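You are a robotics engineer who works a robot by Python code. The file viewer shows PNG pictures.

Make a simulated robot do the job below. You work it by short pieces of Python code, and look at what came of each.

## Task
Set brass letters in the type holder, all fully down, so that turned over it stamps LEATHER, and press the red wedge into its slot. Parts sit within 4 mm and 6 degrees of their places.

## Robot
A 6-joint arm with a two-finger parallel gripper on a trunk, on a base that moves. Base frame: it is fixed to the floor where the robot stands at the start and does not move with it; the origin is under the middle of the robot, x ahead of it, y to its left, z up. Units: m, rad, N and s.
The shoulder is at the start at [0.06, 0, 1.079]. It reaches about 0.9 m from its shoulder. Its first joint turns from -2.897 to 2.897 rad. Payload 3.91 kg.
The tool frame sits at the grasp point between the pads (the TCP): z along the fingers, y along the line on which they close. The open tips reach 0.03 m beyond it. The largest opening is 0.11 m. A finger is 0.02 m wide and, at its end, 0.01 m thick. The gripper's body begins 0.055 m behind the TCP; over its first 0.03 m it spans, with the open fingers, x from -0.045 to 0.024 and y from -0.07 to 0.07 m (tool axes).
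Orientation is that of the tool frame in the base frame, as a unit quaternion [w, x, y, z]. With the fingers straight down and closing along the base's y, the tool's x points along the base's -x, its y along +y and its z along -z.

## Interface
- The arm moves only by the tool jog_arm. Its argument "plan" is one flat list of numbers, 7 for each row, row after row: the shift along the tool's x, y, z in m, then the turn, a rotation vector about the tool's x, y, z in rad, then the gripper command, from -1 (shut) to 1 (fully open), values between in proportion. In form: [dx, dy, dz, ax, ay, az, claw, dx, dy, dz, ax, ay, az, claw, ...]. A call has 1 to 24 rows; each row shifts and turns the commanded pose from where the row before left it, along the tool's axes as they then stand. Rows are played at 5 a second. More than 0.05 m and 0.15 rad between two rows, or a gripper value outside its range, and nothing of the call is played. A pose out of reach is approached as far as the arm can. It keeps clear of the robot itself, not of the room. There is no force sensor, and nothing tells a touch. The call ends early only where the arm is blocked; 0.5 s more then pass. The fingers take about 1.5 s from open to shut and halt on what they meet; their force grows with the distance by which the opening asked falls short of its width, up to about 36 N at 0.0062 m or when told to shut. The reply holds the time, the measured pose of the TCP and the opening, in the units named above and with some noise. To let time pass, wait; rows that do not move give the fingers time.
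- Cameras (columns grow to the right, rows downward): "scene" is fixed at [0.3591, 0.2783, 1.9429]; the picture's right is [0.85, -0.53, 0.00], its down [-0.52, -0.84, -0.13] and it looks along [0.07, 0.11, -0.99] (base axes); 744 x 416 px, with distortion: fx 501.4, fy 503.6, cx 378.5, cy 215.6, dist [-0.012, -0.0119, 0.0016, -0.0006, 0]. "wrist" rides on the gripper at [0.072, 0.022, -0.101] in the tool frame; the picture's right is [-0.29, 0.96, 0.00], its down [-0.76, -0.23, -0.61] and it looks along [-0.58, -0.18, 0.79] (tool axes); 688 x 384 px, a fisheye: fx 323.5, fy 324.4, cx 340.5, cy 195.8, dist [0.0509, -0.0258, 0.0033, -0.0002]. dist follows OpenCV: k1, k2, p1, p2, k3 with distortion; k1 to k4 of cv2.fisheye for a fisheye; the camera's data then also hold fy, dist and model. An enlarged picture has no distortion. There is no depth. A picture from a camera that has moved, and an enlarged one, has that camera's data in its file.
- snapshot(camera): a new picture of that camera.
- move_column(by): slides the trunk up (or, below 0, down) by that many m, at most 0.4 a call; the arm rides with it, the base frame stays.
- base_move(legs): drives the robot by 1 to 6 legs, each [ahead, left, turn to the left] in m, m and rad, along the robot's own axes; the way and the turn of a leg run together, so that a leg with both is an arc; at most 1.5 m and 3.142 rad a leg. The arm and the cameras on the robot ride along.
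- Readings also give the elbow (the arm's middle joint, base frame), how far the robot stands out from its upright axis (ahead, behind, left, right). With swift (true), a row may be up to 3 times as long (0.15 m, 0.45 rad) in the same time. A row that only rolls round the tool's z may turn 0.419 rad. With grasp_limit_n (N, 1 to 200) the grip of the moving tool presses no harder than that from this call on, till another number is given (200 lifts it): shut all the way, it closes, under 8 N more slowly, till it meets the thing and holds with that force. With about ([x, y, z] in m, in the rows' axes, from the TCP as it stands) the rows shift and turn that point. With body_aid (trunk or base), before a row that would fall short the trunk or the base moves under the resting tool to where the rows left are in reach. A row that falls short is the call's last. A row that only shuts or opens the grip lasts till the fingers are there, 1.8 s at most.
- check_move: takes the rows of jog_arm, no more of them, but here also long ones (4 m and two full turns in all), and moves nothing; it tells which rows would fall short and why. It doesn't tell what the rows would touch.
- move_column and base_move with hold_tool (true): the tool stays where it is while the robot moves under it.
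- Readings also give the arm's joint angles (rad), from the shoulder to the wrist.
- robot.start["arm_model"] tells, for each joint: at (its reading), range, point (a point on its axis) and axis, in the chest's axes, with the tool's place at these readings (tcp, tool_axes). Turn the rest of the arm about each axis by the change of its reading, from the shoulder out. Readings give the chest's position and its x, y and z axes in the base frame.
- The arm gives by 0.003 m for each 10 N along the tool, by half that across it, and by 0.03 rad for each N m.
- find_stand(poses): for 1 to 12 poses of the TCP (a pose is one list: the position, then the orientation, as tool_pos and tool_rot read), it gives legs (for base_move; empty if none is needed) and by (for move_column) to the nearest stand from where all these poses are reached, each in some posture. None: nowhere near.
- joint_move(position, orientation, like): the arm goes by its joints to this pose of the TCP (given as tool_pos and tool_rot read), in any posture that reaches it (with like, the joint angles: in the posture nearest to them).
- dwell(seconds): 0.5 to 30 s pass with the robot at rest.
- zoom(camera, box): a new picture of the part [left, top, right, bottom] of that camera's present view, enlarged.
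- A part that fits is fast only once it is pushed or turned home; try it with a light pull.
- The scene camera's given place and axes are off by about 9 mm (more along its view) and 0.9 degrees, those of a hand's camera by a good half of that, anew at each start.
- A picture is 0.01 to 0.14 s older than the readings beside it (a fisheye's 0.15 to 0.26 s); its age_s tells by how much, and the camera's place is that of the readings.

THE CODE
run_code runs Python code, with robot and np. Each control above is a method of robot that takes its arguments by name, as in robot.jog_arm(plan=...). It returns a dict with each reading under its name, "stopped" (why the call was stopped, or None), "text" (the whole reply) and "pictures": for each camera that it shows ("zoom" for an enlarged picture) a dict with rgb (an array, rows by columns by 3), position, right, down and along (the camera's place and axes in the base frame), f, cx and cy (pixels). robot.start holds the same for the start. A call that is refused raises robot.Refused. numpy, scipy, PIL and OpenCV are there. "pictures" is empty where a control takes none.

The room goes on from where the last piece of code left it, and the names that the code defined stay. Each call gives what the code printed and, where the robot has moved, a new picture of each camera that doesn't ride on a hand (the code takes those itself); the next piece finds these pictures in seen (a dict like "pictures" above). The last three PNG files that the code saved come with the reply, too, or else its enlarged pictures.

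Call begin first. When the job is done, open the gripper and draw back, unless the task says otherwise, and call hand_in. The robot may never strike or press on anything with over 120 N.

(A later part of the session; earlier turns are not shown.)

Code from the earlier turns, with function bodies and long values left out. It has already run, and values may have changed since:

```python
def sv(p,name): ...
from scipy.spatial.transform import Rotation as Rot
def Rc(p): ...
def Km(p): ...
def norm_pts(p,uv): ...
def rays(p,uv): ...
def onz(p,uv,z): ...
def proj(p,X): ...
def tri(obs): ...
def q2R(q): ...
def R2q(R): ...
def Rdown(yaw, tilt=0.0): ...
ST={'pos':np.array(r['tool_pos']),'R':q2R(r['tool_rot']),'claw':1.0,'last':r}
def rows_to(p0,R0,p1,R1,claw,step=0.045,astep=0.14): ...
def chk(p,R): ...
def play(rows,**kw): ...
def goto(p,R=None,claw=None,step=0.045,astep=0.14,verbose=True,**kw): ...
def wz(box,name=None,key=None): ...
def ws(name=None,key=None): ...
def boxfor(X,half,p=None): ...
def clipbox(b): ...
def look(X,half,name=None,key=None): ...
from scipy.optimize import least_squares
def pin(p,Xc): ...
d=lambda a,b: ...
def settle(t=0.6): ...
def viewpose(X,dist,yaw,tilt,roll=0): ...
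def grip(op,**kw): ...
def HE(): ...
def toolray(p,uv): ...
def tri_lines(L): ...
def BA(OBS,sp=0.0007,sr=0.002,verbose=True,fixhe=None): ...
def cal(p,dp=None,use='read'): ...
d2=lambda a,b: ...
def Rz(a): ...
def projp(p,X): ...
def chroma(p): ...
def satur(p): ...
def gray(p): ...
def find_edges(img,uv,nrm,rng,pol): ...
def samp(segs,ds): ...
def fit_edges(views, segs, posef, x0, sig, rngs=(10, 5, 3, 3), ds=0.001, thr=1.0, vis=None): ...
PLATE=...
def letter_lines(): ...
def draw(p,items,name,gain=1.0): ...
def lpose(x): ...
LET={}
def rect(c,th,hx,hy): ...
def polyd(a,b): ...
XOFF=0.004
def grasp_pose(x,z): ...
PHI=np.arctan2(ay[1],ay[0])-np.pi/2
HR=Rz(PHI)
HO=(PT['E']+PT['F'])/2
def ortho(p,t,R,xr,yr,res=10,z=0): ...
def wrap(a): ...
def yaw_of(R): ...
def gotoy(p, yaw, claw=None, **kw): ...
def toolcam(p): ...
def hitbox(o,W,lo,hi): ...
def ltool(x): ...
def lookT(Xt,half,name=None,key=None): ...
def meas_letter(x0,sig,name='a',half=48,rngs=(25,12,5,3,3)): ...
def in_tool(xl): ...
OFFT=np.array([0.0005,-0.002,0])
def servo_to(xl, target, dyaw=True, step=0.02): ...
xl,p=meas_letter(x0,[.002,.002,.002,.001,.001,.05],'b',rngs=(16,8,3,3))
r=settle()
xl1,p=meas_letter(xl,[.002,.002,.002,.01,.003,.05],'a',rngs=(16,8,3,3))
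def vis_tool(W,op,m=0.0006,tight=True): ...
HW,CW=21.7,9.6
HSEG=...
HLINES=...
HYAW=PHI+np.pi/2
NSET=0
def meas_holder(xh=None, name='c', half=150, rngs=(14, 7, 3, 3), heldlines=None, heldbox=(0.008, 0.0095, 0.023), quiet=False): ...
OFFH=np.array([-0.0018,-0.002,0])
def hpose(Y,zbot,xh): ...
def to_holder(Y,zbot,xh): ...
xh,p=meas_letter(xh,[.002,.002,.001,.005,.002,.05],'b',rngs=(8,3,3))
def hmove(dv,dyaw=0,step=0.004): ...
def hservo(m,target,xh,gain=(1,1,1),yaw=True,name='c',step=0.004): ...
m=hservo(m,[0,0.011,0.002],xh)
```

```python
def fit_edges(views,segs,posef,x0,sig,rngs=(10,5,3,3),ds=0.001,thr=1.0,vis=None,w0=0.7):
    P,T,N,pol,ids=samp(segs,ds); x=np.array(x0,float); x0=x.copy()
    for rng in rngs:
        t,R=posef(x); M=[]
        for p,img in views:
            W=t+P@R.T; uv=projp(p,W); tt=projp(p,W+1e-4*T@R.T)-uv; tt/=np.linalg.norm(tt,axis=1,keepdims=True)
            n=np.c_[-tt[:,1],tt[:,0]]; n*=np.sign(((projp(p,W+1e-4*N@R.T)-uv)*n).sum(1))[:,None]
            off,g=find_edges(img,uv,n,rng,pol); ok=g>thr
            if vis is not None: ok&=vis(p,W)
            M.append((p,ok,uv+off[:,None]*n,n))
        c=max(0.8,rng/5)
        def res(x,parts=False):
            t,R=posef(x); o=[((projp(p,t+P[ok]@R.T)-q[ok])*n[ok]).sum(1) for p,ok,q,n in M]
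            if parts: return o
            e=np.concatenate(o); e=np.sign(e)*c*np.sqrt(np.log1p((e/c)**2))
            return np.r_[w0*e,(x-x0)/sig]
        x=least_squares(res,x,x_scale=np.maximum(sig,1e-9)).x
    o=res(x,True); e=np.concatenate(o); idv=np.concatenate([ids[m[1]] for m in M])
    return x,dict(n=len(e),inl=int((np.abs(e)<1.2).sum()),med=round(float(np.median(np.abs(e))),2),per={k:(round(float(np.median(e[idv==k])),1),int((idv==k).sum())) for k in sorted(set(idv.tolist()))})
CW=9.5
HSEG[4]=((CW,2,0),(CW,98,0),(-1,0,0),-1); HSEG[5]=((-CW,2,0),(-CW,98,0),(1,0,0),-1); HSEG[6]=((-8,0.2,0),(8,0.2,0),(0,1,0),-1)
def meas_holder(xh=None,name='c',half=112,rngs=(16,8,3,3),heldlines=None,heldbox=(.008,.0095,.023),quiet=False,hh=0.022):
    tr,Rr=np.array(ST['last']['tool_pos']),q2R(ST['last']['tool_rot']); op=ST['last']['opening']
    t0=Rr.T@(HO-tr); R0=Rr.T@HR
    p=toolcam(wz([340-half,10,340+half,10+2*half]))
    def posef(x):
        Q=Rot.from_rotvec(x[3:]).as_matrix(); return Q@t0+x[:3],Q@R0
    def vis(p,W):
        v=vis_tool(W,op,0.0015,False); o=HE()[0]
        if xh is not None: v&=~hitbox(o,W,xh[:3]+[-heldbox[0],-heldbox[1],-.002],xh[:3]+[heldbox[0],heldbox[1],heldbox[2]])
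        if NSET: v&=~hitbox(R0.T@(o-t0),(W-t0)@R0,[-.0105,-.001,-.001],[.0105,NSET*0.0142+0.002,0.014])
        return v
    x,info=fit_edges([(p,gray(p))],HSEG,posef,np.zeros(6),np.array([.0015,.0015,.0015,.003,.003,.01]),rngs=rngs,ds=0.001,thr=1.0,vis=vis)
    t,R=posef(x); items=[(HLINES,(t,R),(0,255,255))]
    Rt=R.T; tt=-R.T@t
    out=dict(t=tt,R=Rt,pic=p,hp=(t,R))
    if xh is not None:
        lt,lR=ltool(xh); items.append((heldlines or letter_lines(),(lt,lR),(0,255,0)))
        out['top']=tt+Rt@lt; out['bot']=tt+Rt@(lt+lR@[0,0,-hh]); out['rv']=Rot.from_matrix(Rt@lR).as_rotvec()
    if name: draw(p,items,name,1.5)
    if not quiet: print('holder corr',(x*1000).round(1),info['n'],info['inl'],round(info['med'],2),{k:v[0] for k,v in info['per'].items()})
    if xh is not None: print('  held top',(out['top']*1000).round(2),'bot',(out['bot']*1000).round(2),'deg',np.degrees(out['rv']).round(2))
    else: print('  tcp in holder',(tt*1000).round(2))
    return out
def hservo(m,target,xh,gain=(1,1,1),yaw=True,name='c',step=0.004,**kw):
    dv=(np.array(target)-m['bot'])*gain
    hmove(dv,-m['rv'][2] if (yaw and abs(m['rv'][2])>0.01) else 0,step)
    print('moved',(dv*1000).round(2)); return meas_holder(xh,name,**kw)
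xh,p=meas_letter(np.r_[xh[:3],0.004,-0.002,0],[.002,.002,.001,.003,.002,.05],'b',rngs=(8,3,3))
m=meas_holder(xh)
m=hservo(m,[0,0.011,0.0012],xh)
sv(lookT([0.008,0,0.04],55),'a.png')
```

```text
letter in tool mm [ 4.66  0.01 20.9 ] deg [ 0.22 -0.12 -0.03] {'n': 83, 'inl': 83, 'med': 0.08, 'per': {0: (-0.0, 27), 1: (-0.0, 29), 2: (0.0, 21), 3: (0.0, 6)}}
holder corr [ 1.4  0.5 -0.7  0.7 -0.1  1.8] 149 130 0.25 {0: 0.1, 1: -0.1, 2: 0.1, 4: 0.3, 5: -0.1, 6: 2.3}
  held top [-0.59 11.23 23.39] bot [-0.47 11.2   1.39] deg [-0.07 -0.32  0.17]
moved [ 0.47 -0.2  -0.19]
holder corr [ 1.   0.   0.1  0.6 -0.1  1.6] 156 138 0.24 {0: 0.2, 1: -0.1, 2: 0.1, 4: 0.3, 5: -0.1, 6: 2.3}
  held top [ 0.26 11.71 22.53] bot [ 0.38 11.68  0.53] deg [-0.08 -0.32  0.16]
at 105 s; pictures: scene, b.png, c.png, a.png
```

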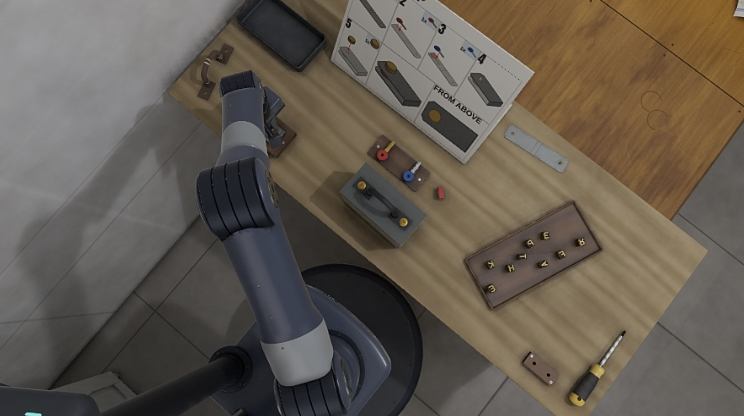

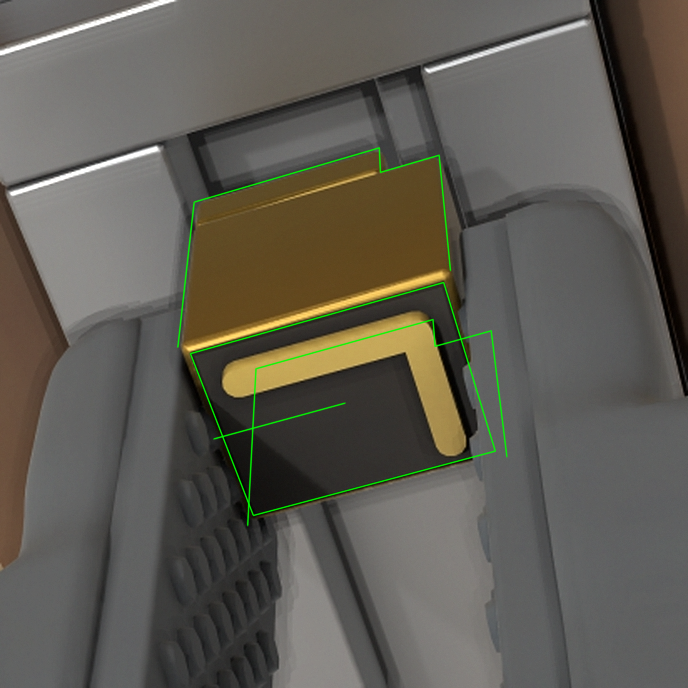

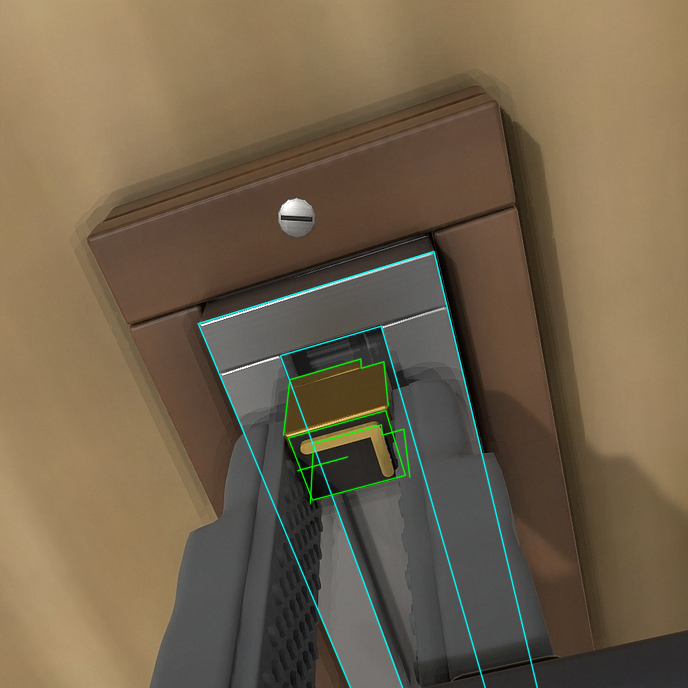

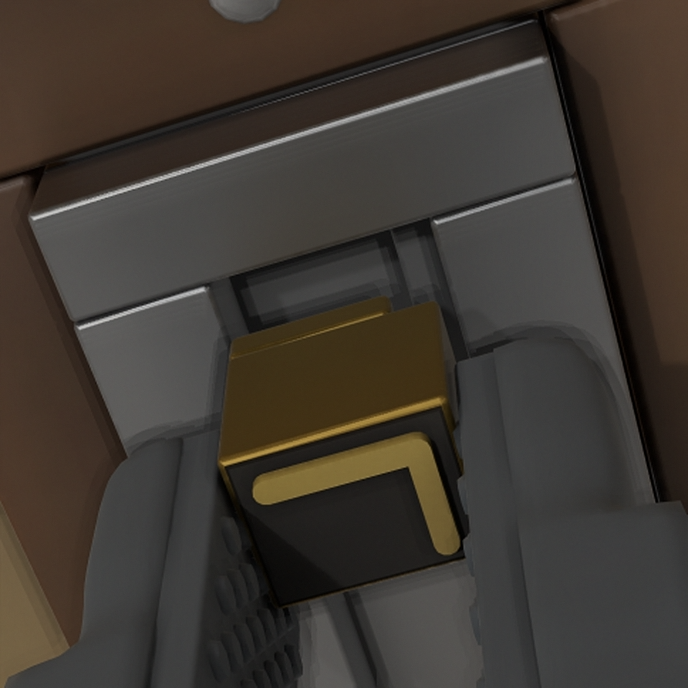

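```python
HSEG[6]=((-8,-0.2,0),(8,-0.2,0),(0,1,0),-1)
m=hservo(m,[-0.0009,0.011,0.0008],xh)
m=hservo(m,[-0.0009,0.011,-0.0022],xh)
m=hservo(m,[0.0004,0.011,-0.0022],xh)
xh2,p=meas_letter(xh,[.002,.002,.001,.003,.002,.05],'b',rngs=(8,3,3))
```

```text
moved [-1.28 -0.68  0.27]
holder corr [ 1.7 -0.6 -0.6  0.9 -0.   2. ] 146 142 0.24 {0: 0.1, 1: -0.1, 2: 0.2, 4: 0.3, 5: -0.1, 6: 0.5}
  held top [-1.05 11.42 23.05] bot [-0.93 11.4   1.05] deg [-0.07 -0.3   0.18]
moved [ 0.03 -0.4  -3.25]
holder corr [ 0.6 -0.5  0.1  0.9 -0.2  2. ] 138 134 0.24 {0: 0.1, 1: -0.1, 2: 0.2, 4: 0.2, 5: 1.0, 6: 0.6}
  held top [-0.69 10.88 20.11] bot [-0.58 10.84 -1.89] deg [-0.08 -0.3   0.18]
moved [ 0.98  0.16 -0.31]
holder corr [ 0.6 -0.5  0.1  0.9 -0.2  2.1] 138 135 0.24 {0: 0.1, 1: -0.1, 2: 0.3, 4: 0.2, 5: 1.0, 6: 0.6}
  held top [-0.69 10.89 20.11] bot [-0.58 10.86 -1.89] deg [-0.08 -0.3   0.19]
letter in tool mm [ 4.62  0.01 20.97] deg [ 0.2  -0.13 -0.06] {'n': 83, 'inl': 83, 'med': 0.08, 'per': {0: (-0.1, 27), 1: (-0.0, 29), 2: (0.1, 21), 3: (0.1, 6)}}
at 108 s; pictures: scene, c.png, b.png
```

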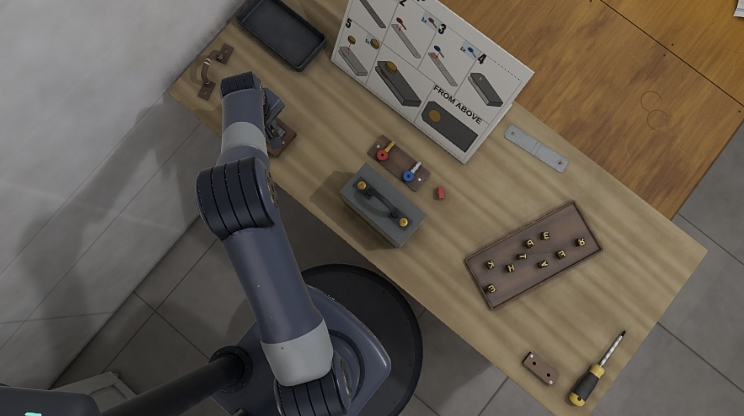

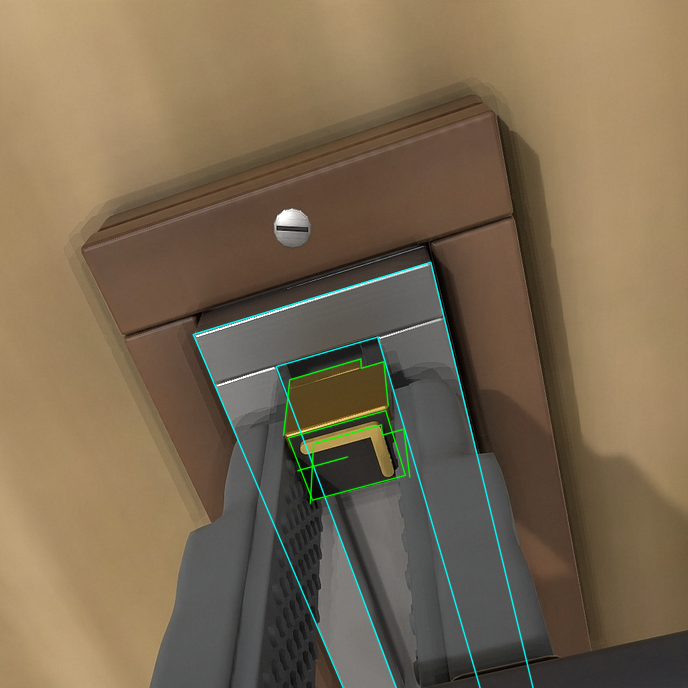

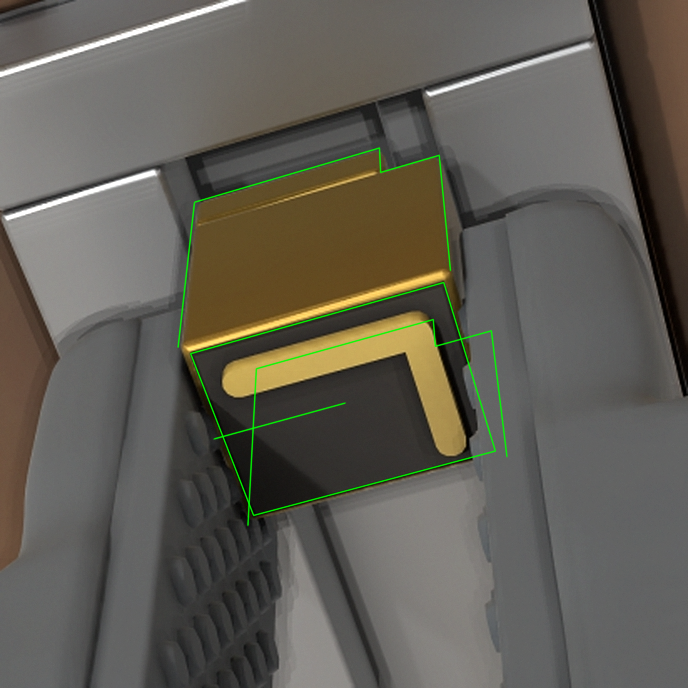

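```python
hmove([0.0004,0,0]); m=meas_holder(xh); print(ST['last']['joint angles'])
if m['bot'][0]>-0.0002:
    hmove([0,0,-0.004],step=0.002); m=meas_holder(xh); print(ST['last']['joint angles'])
xh2,p=meas_letter(xh,[.002,.002,.001,.003,.002,.05],'b',rngs=(8,3,3))
```

```text
holder corr [ 1.6 -0.8  0.5  0.9  0.   2.1] 144 140 0.24 {0: 0.1, 1: -0.1, 2: 0.2, 4: 0.2, 5: 0.1, 6: 0.8}
  held top [ 0.28 10.5  19.77] bot [ 0.39 10.48 -2.23] deg [-0.07 -0.3   0.19]
[-0.956, 1.051, 0.0, 1.171, 0.0, 0.918, -0.614]
holder corr [ 0.   0.1 -0.1  1.  -0.2  2.4] 134 125 0.26 {0: 0.1, 1: -0.0, 2: 0.3, 4: 0.2, 5: 1.3, 6: 0.9}
  held top [ 0.1  10.46 15.52] bot [ 0.21 10.43 -6.48] deg [-0.08 -0.3   0.21]
[-0.956, 1.058, 0.0, 1.171, 0.0, 0.911, -0.614]
letter in tool mm [ 4.6   0.01 21.01] deg [ 0.19 -0.13 -0.07] {'n': 83, 'inl': 83, 'med': 0.11, 'per': {0: (-0.1, 27), 1: (-0.0, 29), 2: (0.1, 21), 3: (0.2, 6)}}
at 111 s; pictures: scene, c.png, b.png
```

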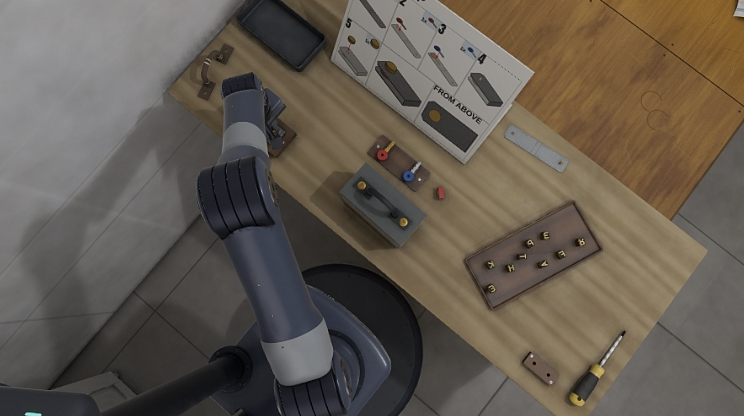

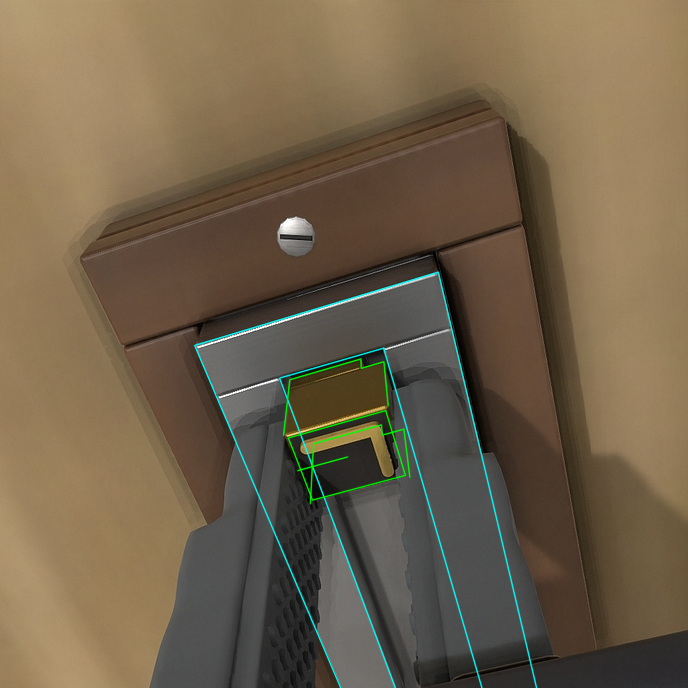

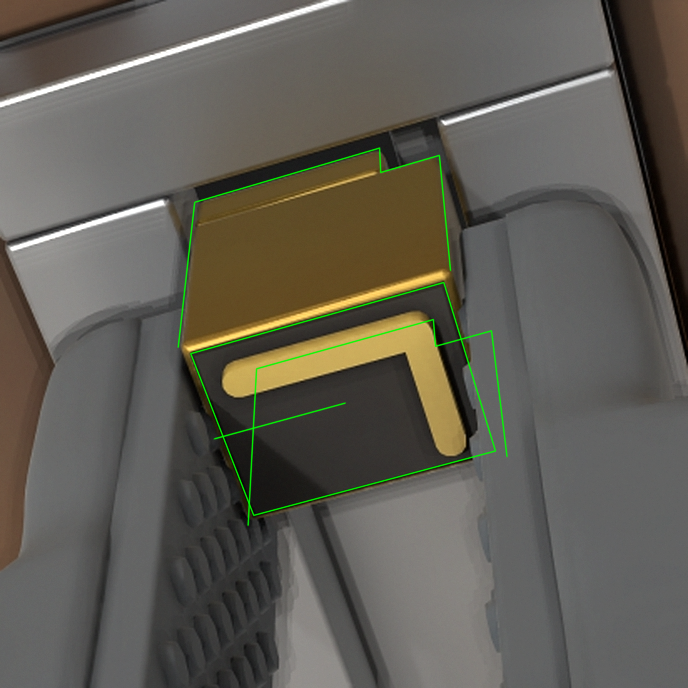

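```python
for dz in (0.002,0.001,0.001,0.001):
    hmove([0,0,-dz],step=0.002); xh2,p=meas_letter(xh,[.002,.002,.001,.003,.01,.05],'b',rngs=(8,3,3)); m=meas_holder(xh2,quiet=True); print(ST['pos'][2])
```

```text
letter in tool mm [ 4.56 -0.01 21.09] deg [ 0.2  -0.26 -0.06] {'n': 83, 'inl': 83, 'med': 0.08, 'per': {0: (-0.0, 27), 1: (-0.0, 29), 2: (0.1, 21), 3: (0.1, 6)}}
  held top [-0.27 10.85 13.89] bot [-0.16 10.87 -8.11] deg [ 0.06 -0.28  0.24]
0.8473543833168845
letter in tool mm [ 4.54 -0.01 21.12] deg [ 0.2  -0.28 -0.06] {'n': 83, 'inl': 83, 'med': 0.09, 'per': {0: (-0.1, 27), 1: (-0.0, 29), 2: (0.1, 21), 3: (0.2, 6)}}
  held top [ 0.06 10.26 12.97] bot [ 0.15 10.3  -9.03] deg [ 0.08 -0.26  0.25]
0.8463543833168845
letter in tool mm [ 4.55 -0.01 21.1 ] deg [ 0.2  -0.26 -0.06] {'n': 83, 'inl': 83, 'med': 0.08, 'per': {0: (-0.1, 27), 1: (-0.0, 29), 2: (0.1, 21), 3: (0.2, 6)}}
  held top [-0.21 10.53 11.91] bot [ -0.1   10.55 -10.09] deg [ 0.06 -0.29  0.23]
0.8453543833168845
letter in tool mm [ 4.54 -0.02 21.12] deg [ 0.2  -0.29 -0.06] {'n': 83, 'inl': 83, 'med': 0.1, 'per': {0: (-0.1, 27), 1: (-0.0, 29), 2: (0.1, 21), 3: (0.1, 6)}}
  held top [-0.29 10.69 11.09] bot [ -0.18  10.72 -10.91] deg [ 0.1  -0.26  0.26]
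0.8443543833168845
at 116 s; pictures: scene, b.png, c.png
```

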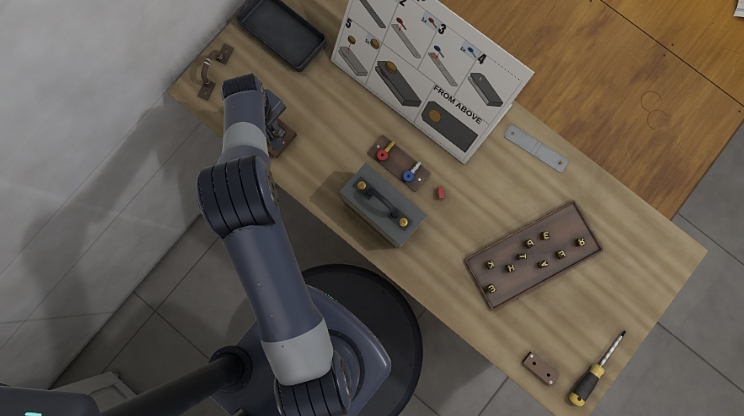

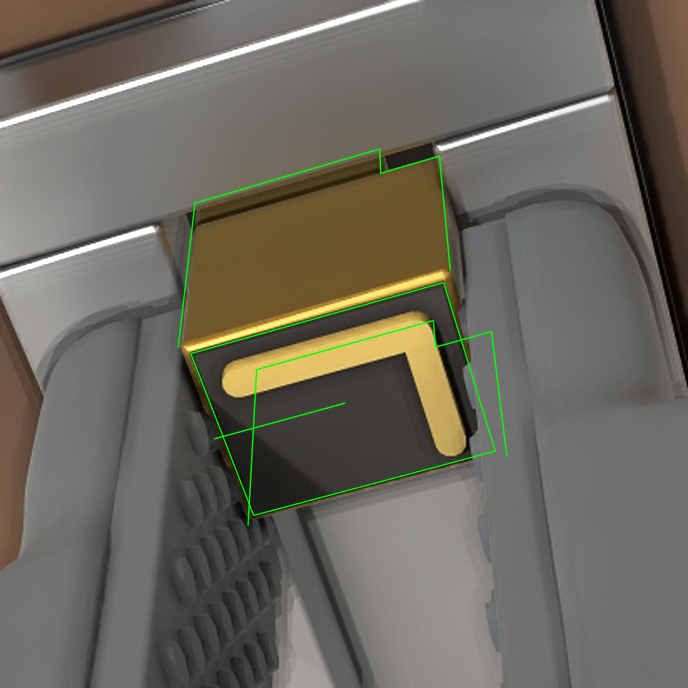

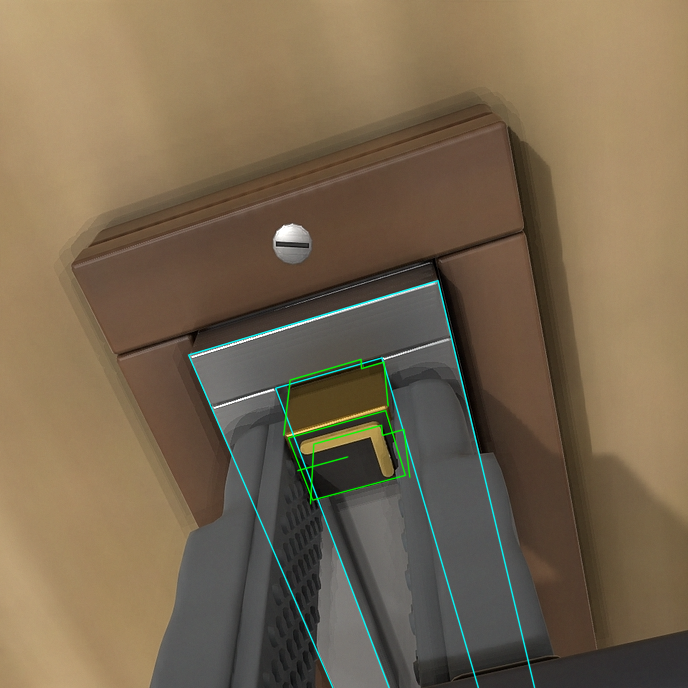

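```python
def both(xh,quiet=True):
    xh2,p=meas_letter(xh,[.002,.002,.001,.003,.03,.05],'b',rngs=(8,3,3)); m=meas_holder(xh2,quiet=quiet); return xh2,m
hmove([0,-0.003,0],step=0.001); xh2,m=both(xh)
hmove([0,-0.001,0],step=0.001); xh2,m=both(xh)
hmove([0,0,-0.001],step=0.001); xh2,m=both(xh)
```

```text
letter in tool mm [ 4.53 -0.02 21.15] deg [ 0.21 -0.33 -0.03] {'n': 83, 'inl': 83, 'med': 0.07, 'per': {0: (0.0, 27), 1: (-0.0, 29), 2: (0.0, 21), 3: (0.0, 6)}}
  held top [ 0.01  7.88 10.24] bot [  0.12   7.93 -11.76] deg [ 0.13 -0.28  0.23]
letter in tool mm [ 4.53 -0.01 21.14] deg [ 0.21 -0.32 -0.05] {'n': 83, 'inl': 83, 'med': 0.06, 'per': {0: (-0.0, 27), 1: (-0.0, 29), 2: (0.1, 21), 3: (0.1, 6)}}
  held top [ 0.16  7.8  10.32] bot [  0.21   7.92 -11.68] deg [ 0.31 -0.14  0.23]
letter in tool mm [ 4.53 -0.02 21.14] deg [ 0.21 -0.34 -0.05] {'n': 83, 'inl': 83, 'med': 0.08, 'per': {0: (-0.0, 27), 1: (0.0, 29), 2: (0.1, 21), 3: (0.1, 6)}}
  held top [ 0.14  7.76 10.33] bot [  0.2    7.94 -11.67] deg [ 0.48 -0.17  0.26]
at 120 s; pictures: scene, b.png, c.png
```

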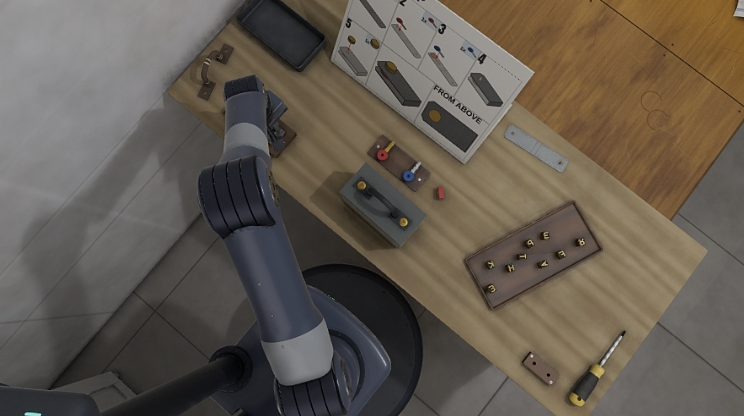

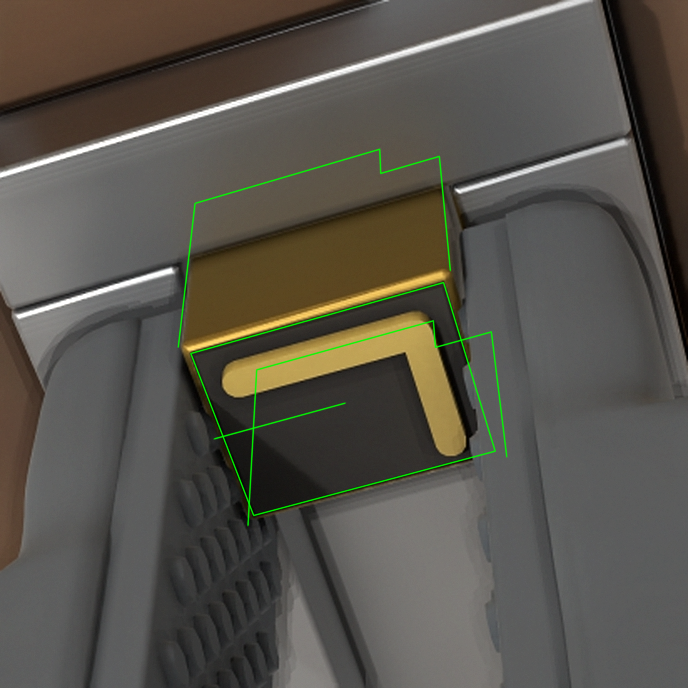

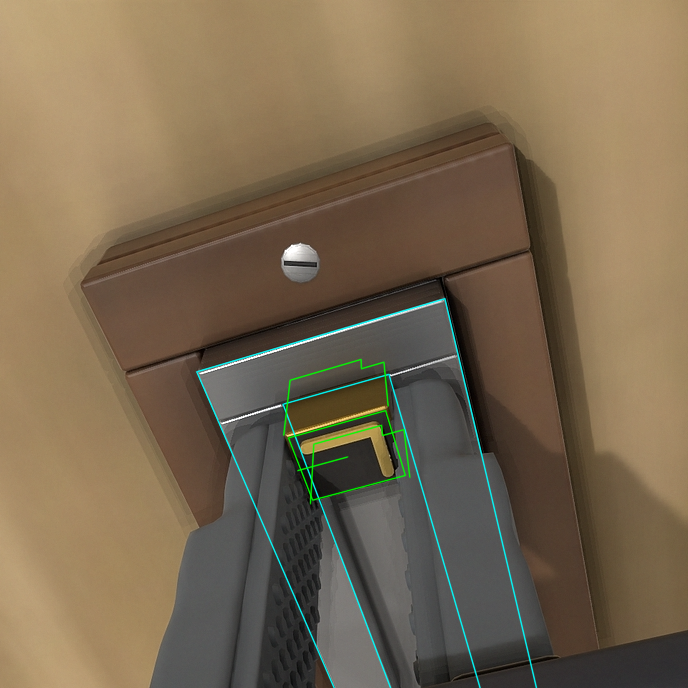

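```python
hmove([0,0,0.0013],step=0.001); xh2,m=both(xh)
hmove([0,-0.0008,0],step=0.001); xh2,m=both(xh)
```

```text
letter in tool mm [ 4.54 -0.01 21.12] deg [ 0.21 -0.32 -0.03] {'n': 83, 'inl': 83, 'med': 0.1, 'per': {0: (-0.0, 27), 1: (-0.0, 29), 2: (0.1, 21), 3: (0.1, 6)}}
  held top [ 0.16  7.72 10.38] bot [  0.26   7.92 -11.62] deg [ 0.52 -0.26  0.17]
letter in tool mm [ 4.51 -0.02 21.17] deg [ 0.2  -0.38 -0.04] {'n': 83, 'inl': 83, 'med': 0.08, 'per': {0: (-0.0, 27), 1: (-0.0, 29), 2: (0.1, 21), 3: (0.1, 6)}}
  held top [ 0.22  7.74 10.42] bot [  0.32   7.97 -11.58] deg [ 0.59 -0.26  0.18]
at 122 s; pictures: scene, b.png, c.png
```

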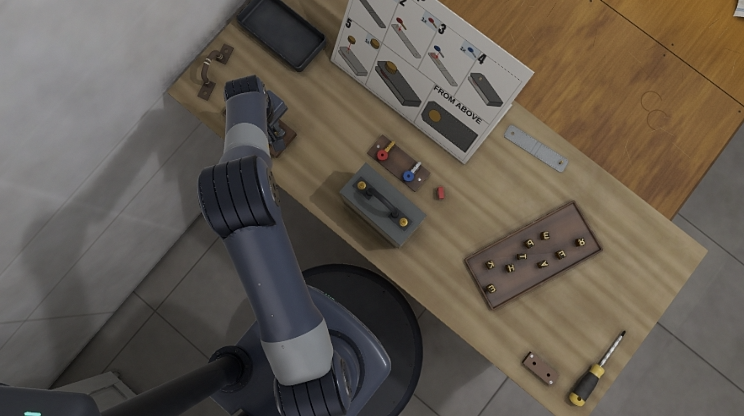

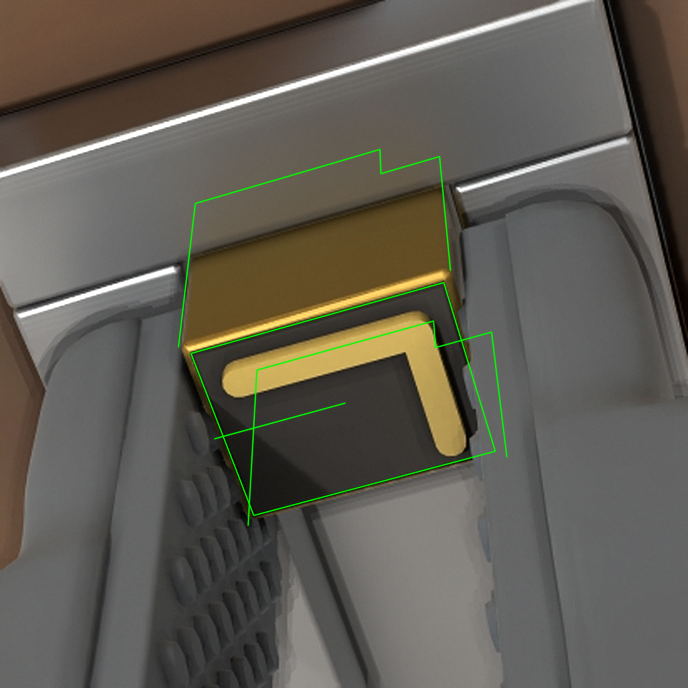

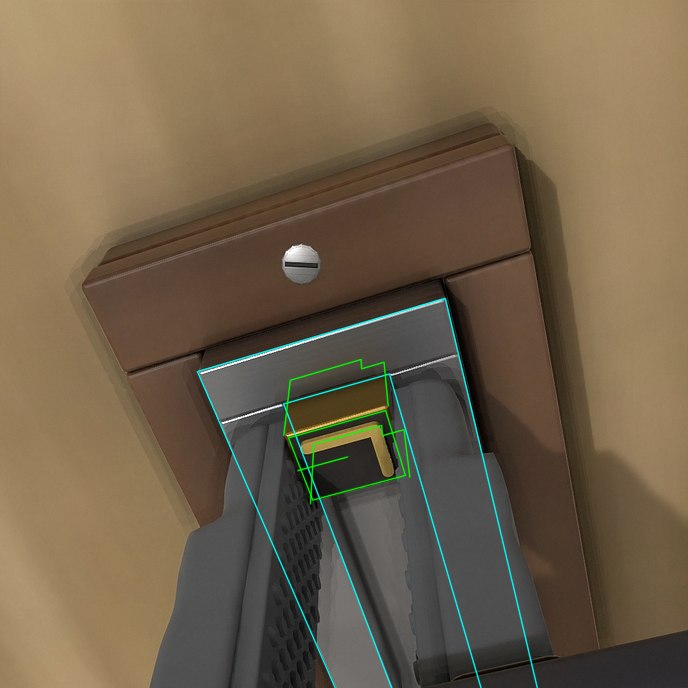

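```python
hmove([0,0.0012,-0.0008],step=0.001); xh2,m=both(xh)
grip(0.028); settle()
xh3,m=both(xh2)
hmove([0,0,0.03],step=0.01)
NSET=1
grip(0.06); settle()
def lh(x): return np.array(x[:3]),Rot.from_rotvec(x[3:6]).as_matrix()
def inspect(ks,name='a',half=None,Y0=None):
    m=meas_holder(None,'c'); t,R=m['hp']; op=ST['last']['opening']; out=[]
    Ys=Y0 if Y0 is not None else [0.0072+0.014*k for k in ks]
    p=toolcam(lookT(t+R@[0,np.mean(Ys),0.006],half or 40+14*(len(ks)-1))); img=satur(p); items=[(HLINES,(t,R),(0,255,255))]
    for k,Y in zip(ks,Ys):
        f=lambda x:(t+R@x[:3],R@Rot.from_rotvec(x[3:]).as_matrix())
        x,info=fit_edges([(p,img)],PLATE,f,[0,Y,0.0102,0,0,0],np.array([.001,.001,.001,.003,.003,.05]),rngs=(8,4,3,3),ds=0.0005,vis=lambda p,W:vis_tool(W,op))
        print(' letter',k,(x[:3]*1000).round(2),np.degrees(x[3:]).round(2),info['n'],info['inl'],info['med']); items.append((letter_lines()[:1],f(x),(0,255,0))); out.append(x)
    draw(p,items,name,1.5); return out
inspect([0])
```

```text
letter in tool mm [ 4.52 -0.02 21.15] deg [ 0.21 -0.37 -0.02] {'n': 83, 'inl': 83, 'med': 0.08, 'per': {0: (-0.0, 27), 1: (-0.0, 29), 2: (0.1, 21), 3: (0.1, 6)}}
  held top [ 0.32  7.83 10.59] bot [  0.4    7.93 -11.41] deg [ 0.26 -0.21  0.21]
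letter in tool mm [ 3.9   0.16 21.84] deg [ 0.2  -0.68  0.17] {'n': 100, 'inl': 100, 'med': 0.06, 'per': {0: (-0.0, 29), 1: (0.0, 29), 2: (0.0, 21), 3: (0.1, 21)}}
  held top [ 0.07  7.83 10.55] bot [  0.1    8.07 -11.45] deg [ 0.63 -0.07  0.02]
holder corr [ 0.6  0.4 -0.5 -0.5 -0.6  1.4] 351 351 0.22 {0: 0.1, 1: -0.2, 2: -0.1, 4: 0.4, 5: -0.3}
  tcp in holder [ 0.04 11.79 60.85]
 letter 0 [0.17 7.98 9.58] [0.11 0.03 0.03] 100 100 0.24
at 127 s; pictures: scene, b.png, c.png, a.png
```

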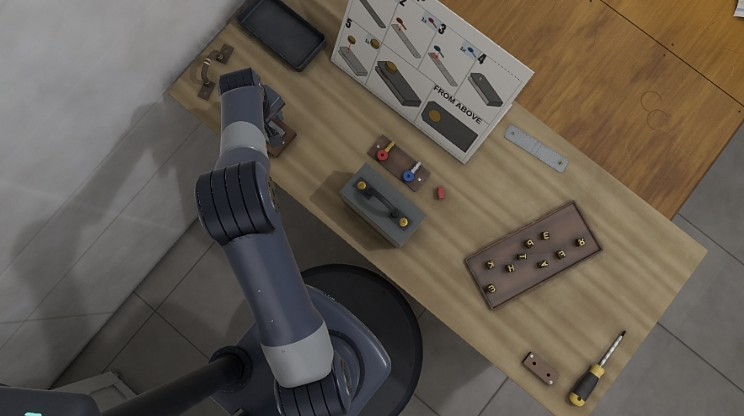

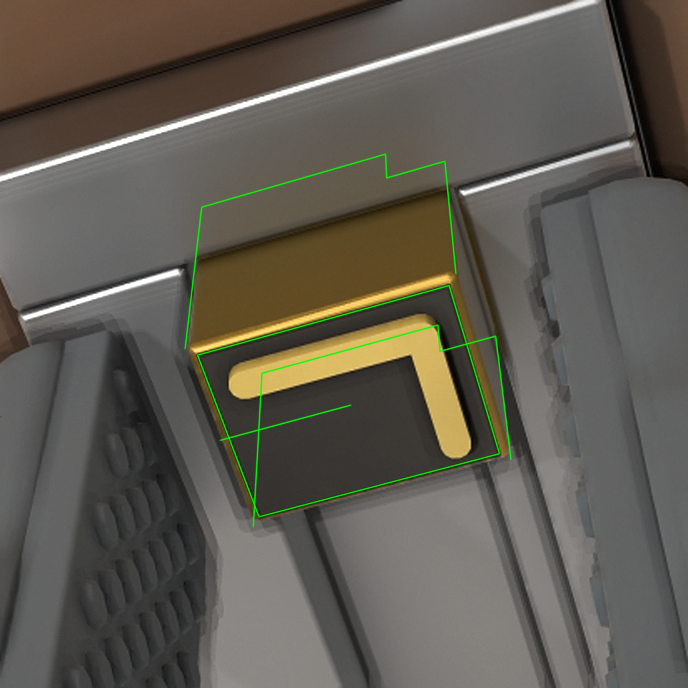

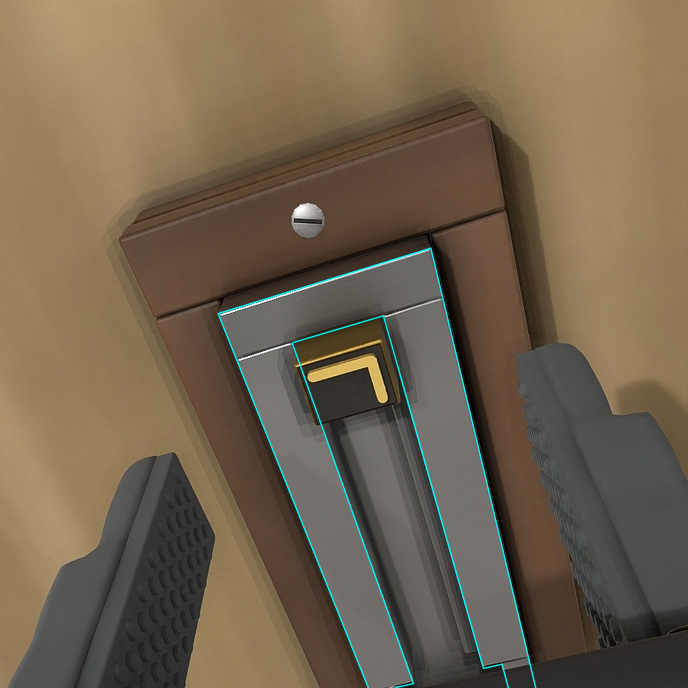

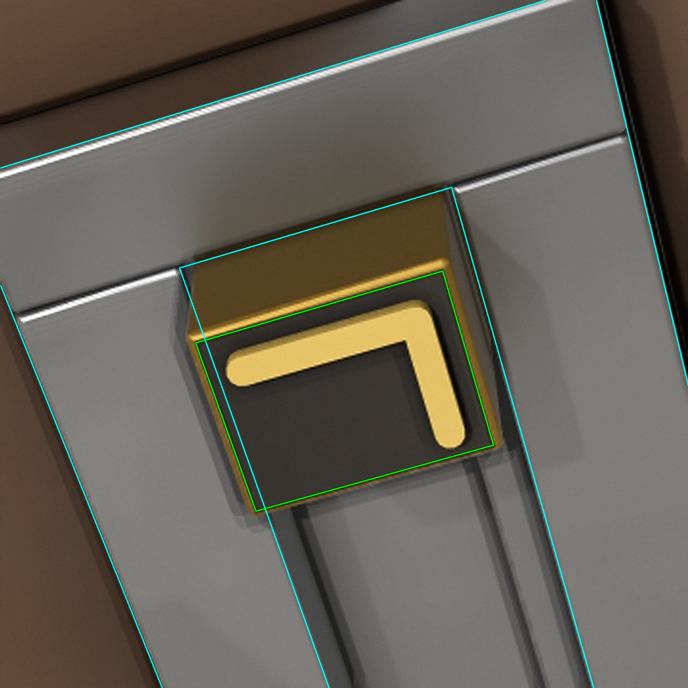

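```python
gotoy(HO+HR@[0,0.0,0.085],HYAW,claw=1.0)
gotoy(HO+HR@[0.0,-0.0206,0.085]-OFFH,HYAW-np.pi/2); settle()
p=look(HO+HR@[0,0.01,0.003],40,'a','L1')
gotoy(HO+HR@[0.04,-0.0206,0.085]-OFFH,HYAW-np.pi/2); settle()
p=look(HO+HR@[0,0.01,0.003],40,'b','L2')
```

```text
at [0.3382, 0.7026, 0.8948] err [ 0.7 -2.  -0.9] [-3. -0.  1.] open 0.1095 q7 -0.63
at [0.3462, 0.687, 0.894] err [ 0.3 -0.1 -1.7] [-4. -1. -2.] open 0.1095 q7 0.92
at [0.386, 0.6983, 0.8947] err [ 2.2 -1.7 -1. ] [-6. -1.  2.] open 0.1095 q7 0.859
at 132 s; pictures: scene, a.png, b.png
```

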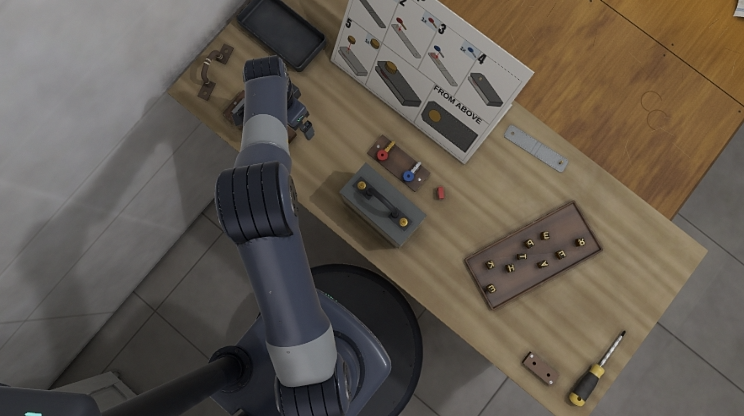

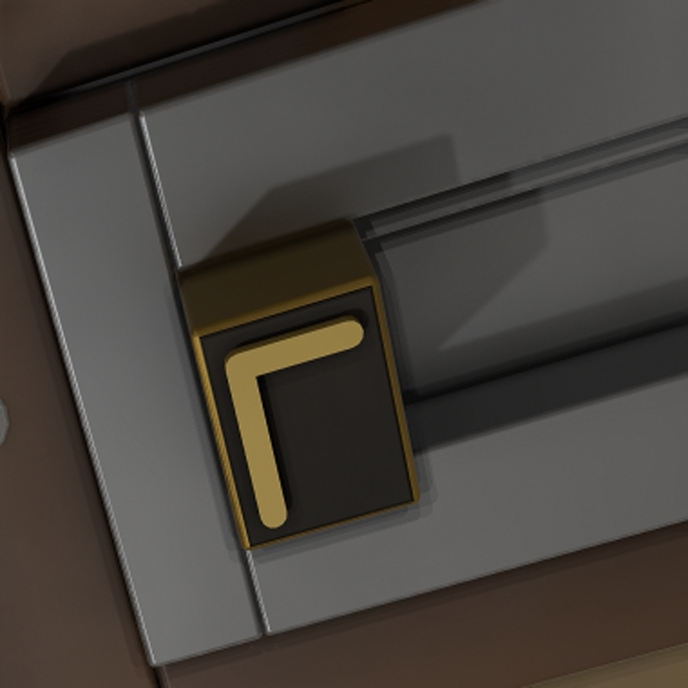

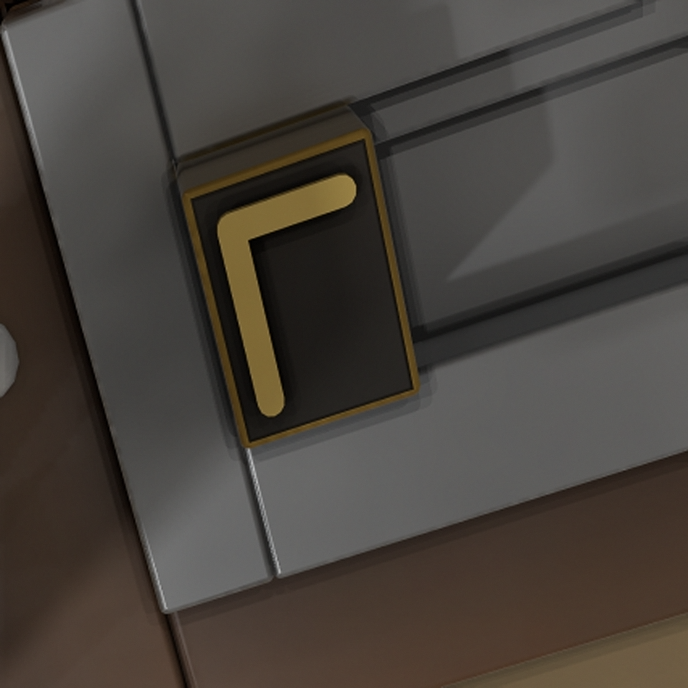

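```python
def to_tray(t,yaw,op=0.028):
    ZT=1.02; y0=ST['yaw']; c=op/0.055-1
    gotoy([ST['pos'][0],ST['pos'][1],ZT-0.02],y0,verbose=False)
    ym=np.clip(yaw,-1.5,2.0)
    gotoy([0.45,0.47,ZT],y0+(ym-y0)*0.4,claw=c,verbose=False)
    gotoy([0.58,0.20,ZT],y0+(ym-y0)*0.9,verbose=False)
    gotoy([t[0],t[1],0.95],ym,verbose=False)
    gotoy([t[0],t[1],0.90],yaw,verbose=False)
    gotoy(t,yaw,step=0.02); settle()
def approach(cur,yaw=None,ylim=(-3.10,2.86)):
    t,R=grasp_pose(LET[cur],0.86); yaw=wrap(LET[cur][2]+np.pi/2) if yaw is None else yaw
    to_tray(t-OFFT,yaw)
    xl,p=meas_letter(in_tool(LET[cur]),[.003,.003,.002,.002,.002,.05],'a')
    for z,nm in((0.035,'a'),(0.0222,'b')):
        ny=np.clip(ST['yaw']-xl[5],*ylim); rem=xl[5]-(ST['yaw']-ny)
        gotoy(ST['pos']+ST['R']@(xl[:3]-np.array([XOFF+0.0003,0,z])),ny,step=0.015); settle()
        xl,p=meas_letter(np.r_[XOFF,0,z,xl[3:5],rem],[.002,.002,.001,.002,.002,.05],nm,rngs=(20,10,4,3))
        if z>0.03: assert abs(xl[1])<0.0025 and abs(xl[0]-XOFF)<0.003 and abs(xl[2]-z)<0.003
    return xl
xl=approach('E1',-3.10)
```

```text
at [0.5734, 0.1385, 0.8585] err [ 1.7 -0.1 -1.5] [-2.  6. -2.] open 0.0282 q7 2.981
letter in tool mm [ 3.37  2.04 53.8 ] deg [0.11 0.18 3.52] {'n': 100, 'inl': 100, 'med': 0.27, 'per': {0: (-0.3, 29), 1: (-0.2, 29), 2: (0.3, 21), 3: (0.3, 21)}}
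at [0.5727, 0.1365, 0.8407] err [ 1.8  0.  -0.5] [-2.  4.  0.] open 0.0282 q7 2.974
letter in tool mm [ 4.46 -0.17 34.23] deg [0.1  0.14 3.55] {'n': 100, 'inl': 100, 'med': 0.17, 'per': {0: (-0.2, 29), 1: (-0.2, 29), 2: (0.1, 21), 3: (0.2, 21)}}
at [0.5731, 0.1356, 0.8301] err [ 2.1 -1.1  0.9] [-2.  4.  0.] open 0.0282 q7 2.976
letter in tool mm [ 4.25  0.25 22.43] deg [0.1  0.11 3.56] {'n': 100, 'inl': 100, 'med': 0.09, 'per': {0: (-0.1, 29), 1: (-0.0, 29), 2: (0.1, 21), 3: (0.1, 21)}}
at 147 s; pictures: scene, a.png, b.png
```

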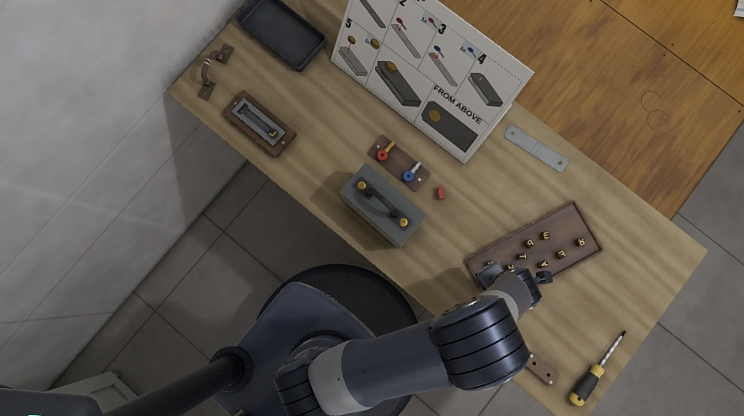

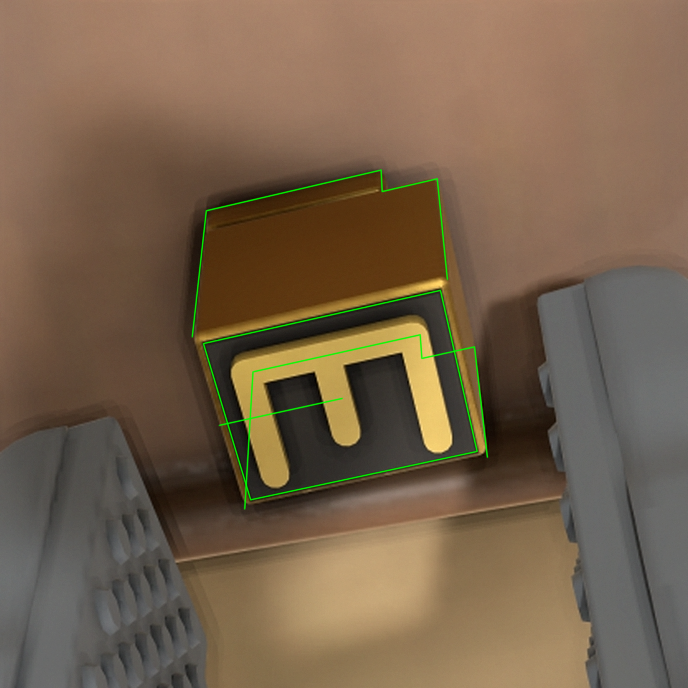

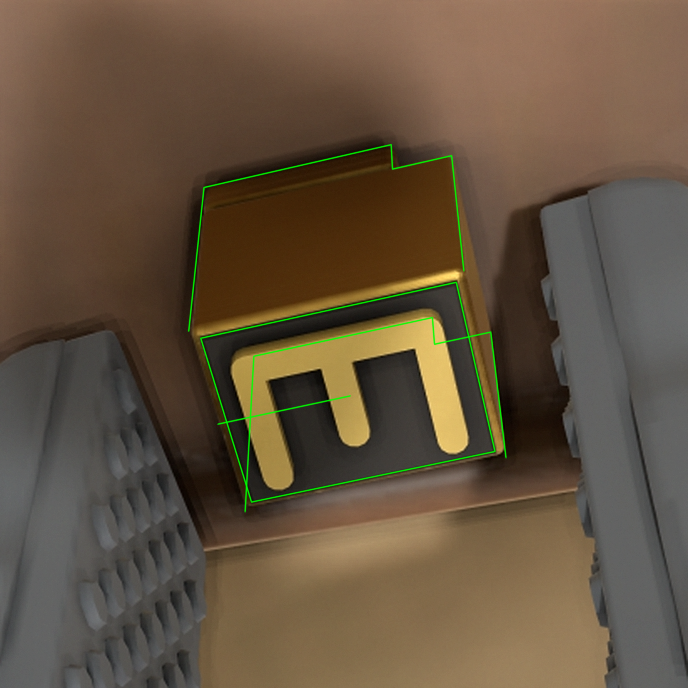

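```python
def take(xl):
    r=grip(0.0,grasp_limit_n=15); r=settle(); print('opening',r['opening'])
    gotoy(ST['pos']+[0,0,0.04],ST['yaw'],step=0.015); settle()
    xh,p=meas_letter(np.r_[xl[0],0,xl[2],0.0035,-0.003,0],[.002,.002,.001,.003,.003,.05],'b',rngs=(16,8,3,3))
    return xh
xh=take(xl)
```

```text
opening 0.0171
at [0.572, 0.1352, 0.8682] err [ 1.  -1.5 -1. ] [-2.  2. -2.] open 0.0171 q7 2.971
letter in tool mm [ 5.04 -0.05 22.46] deg [ 0.23 -0.12 -0.53] {'n': 83, 'inl': 83, 'med': 0.12, 'per': {0: (0.1, 27), 1: (0.1, 29), 2: (-0.2, 21), 3: (-0.3, 6)}}
at 150 s; pictures: scene, b.png
```

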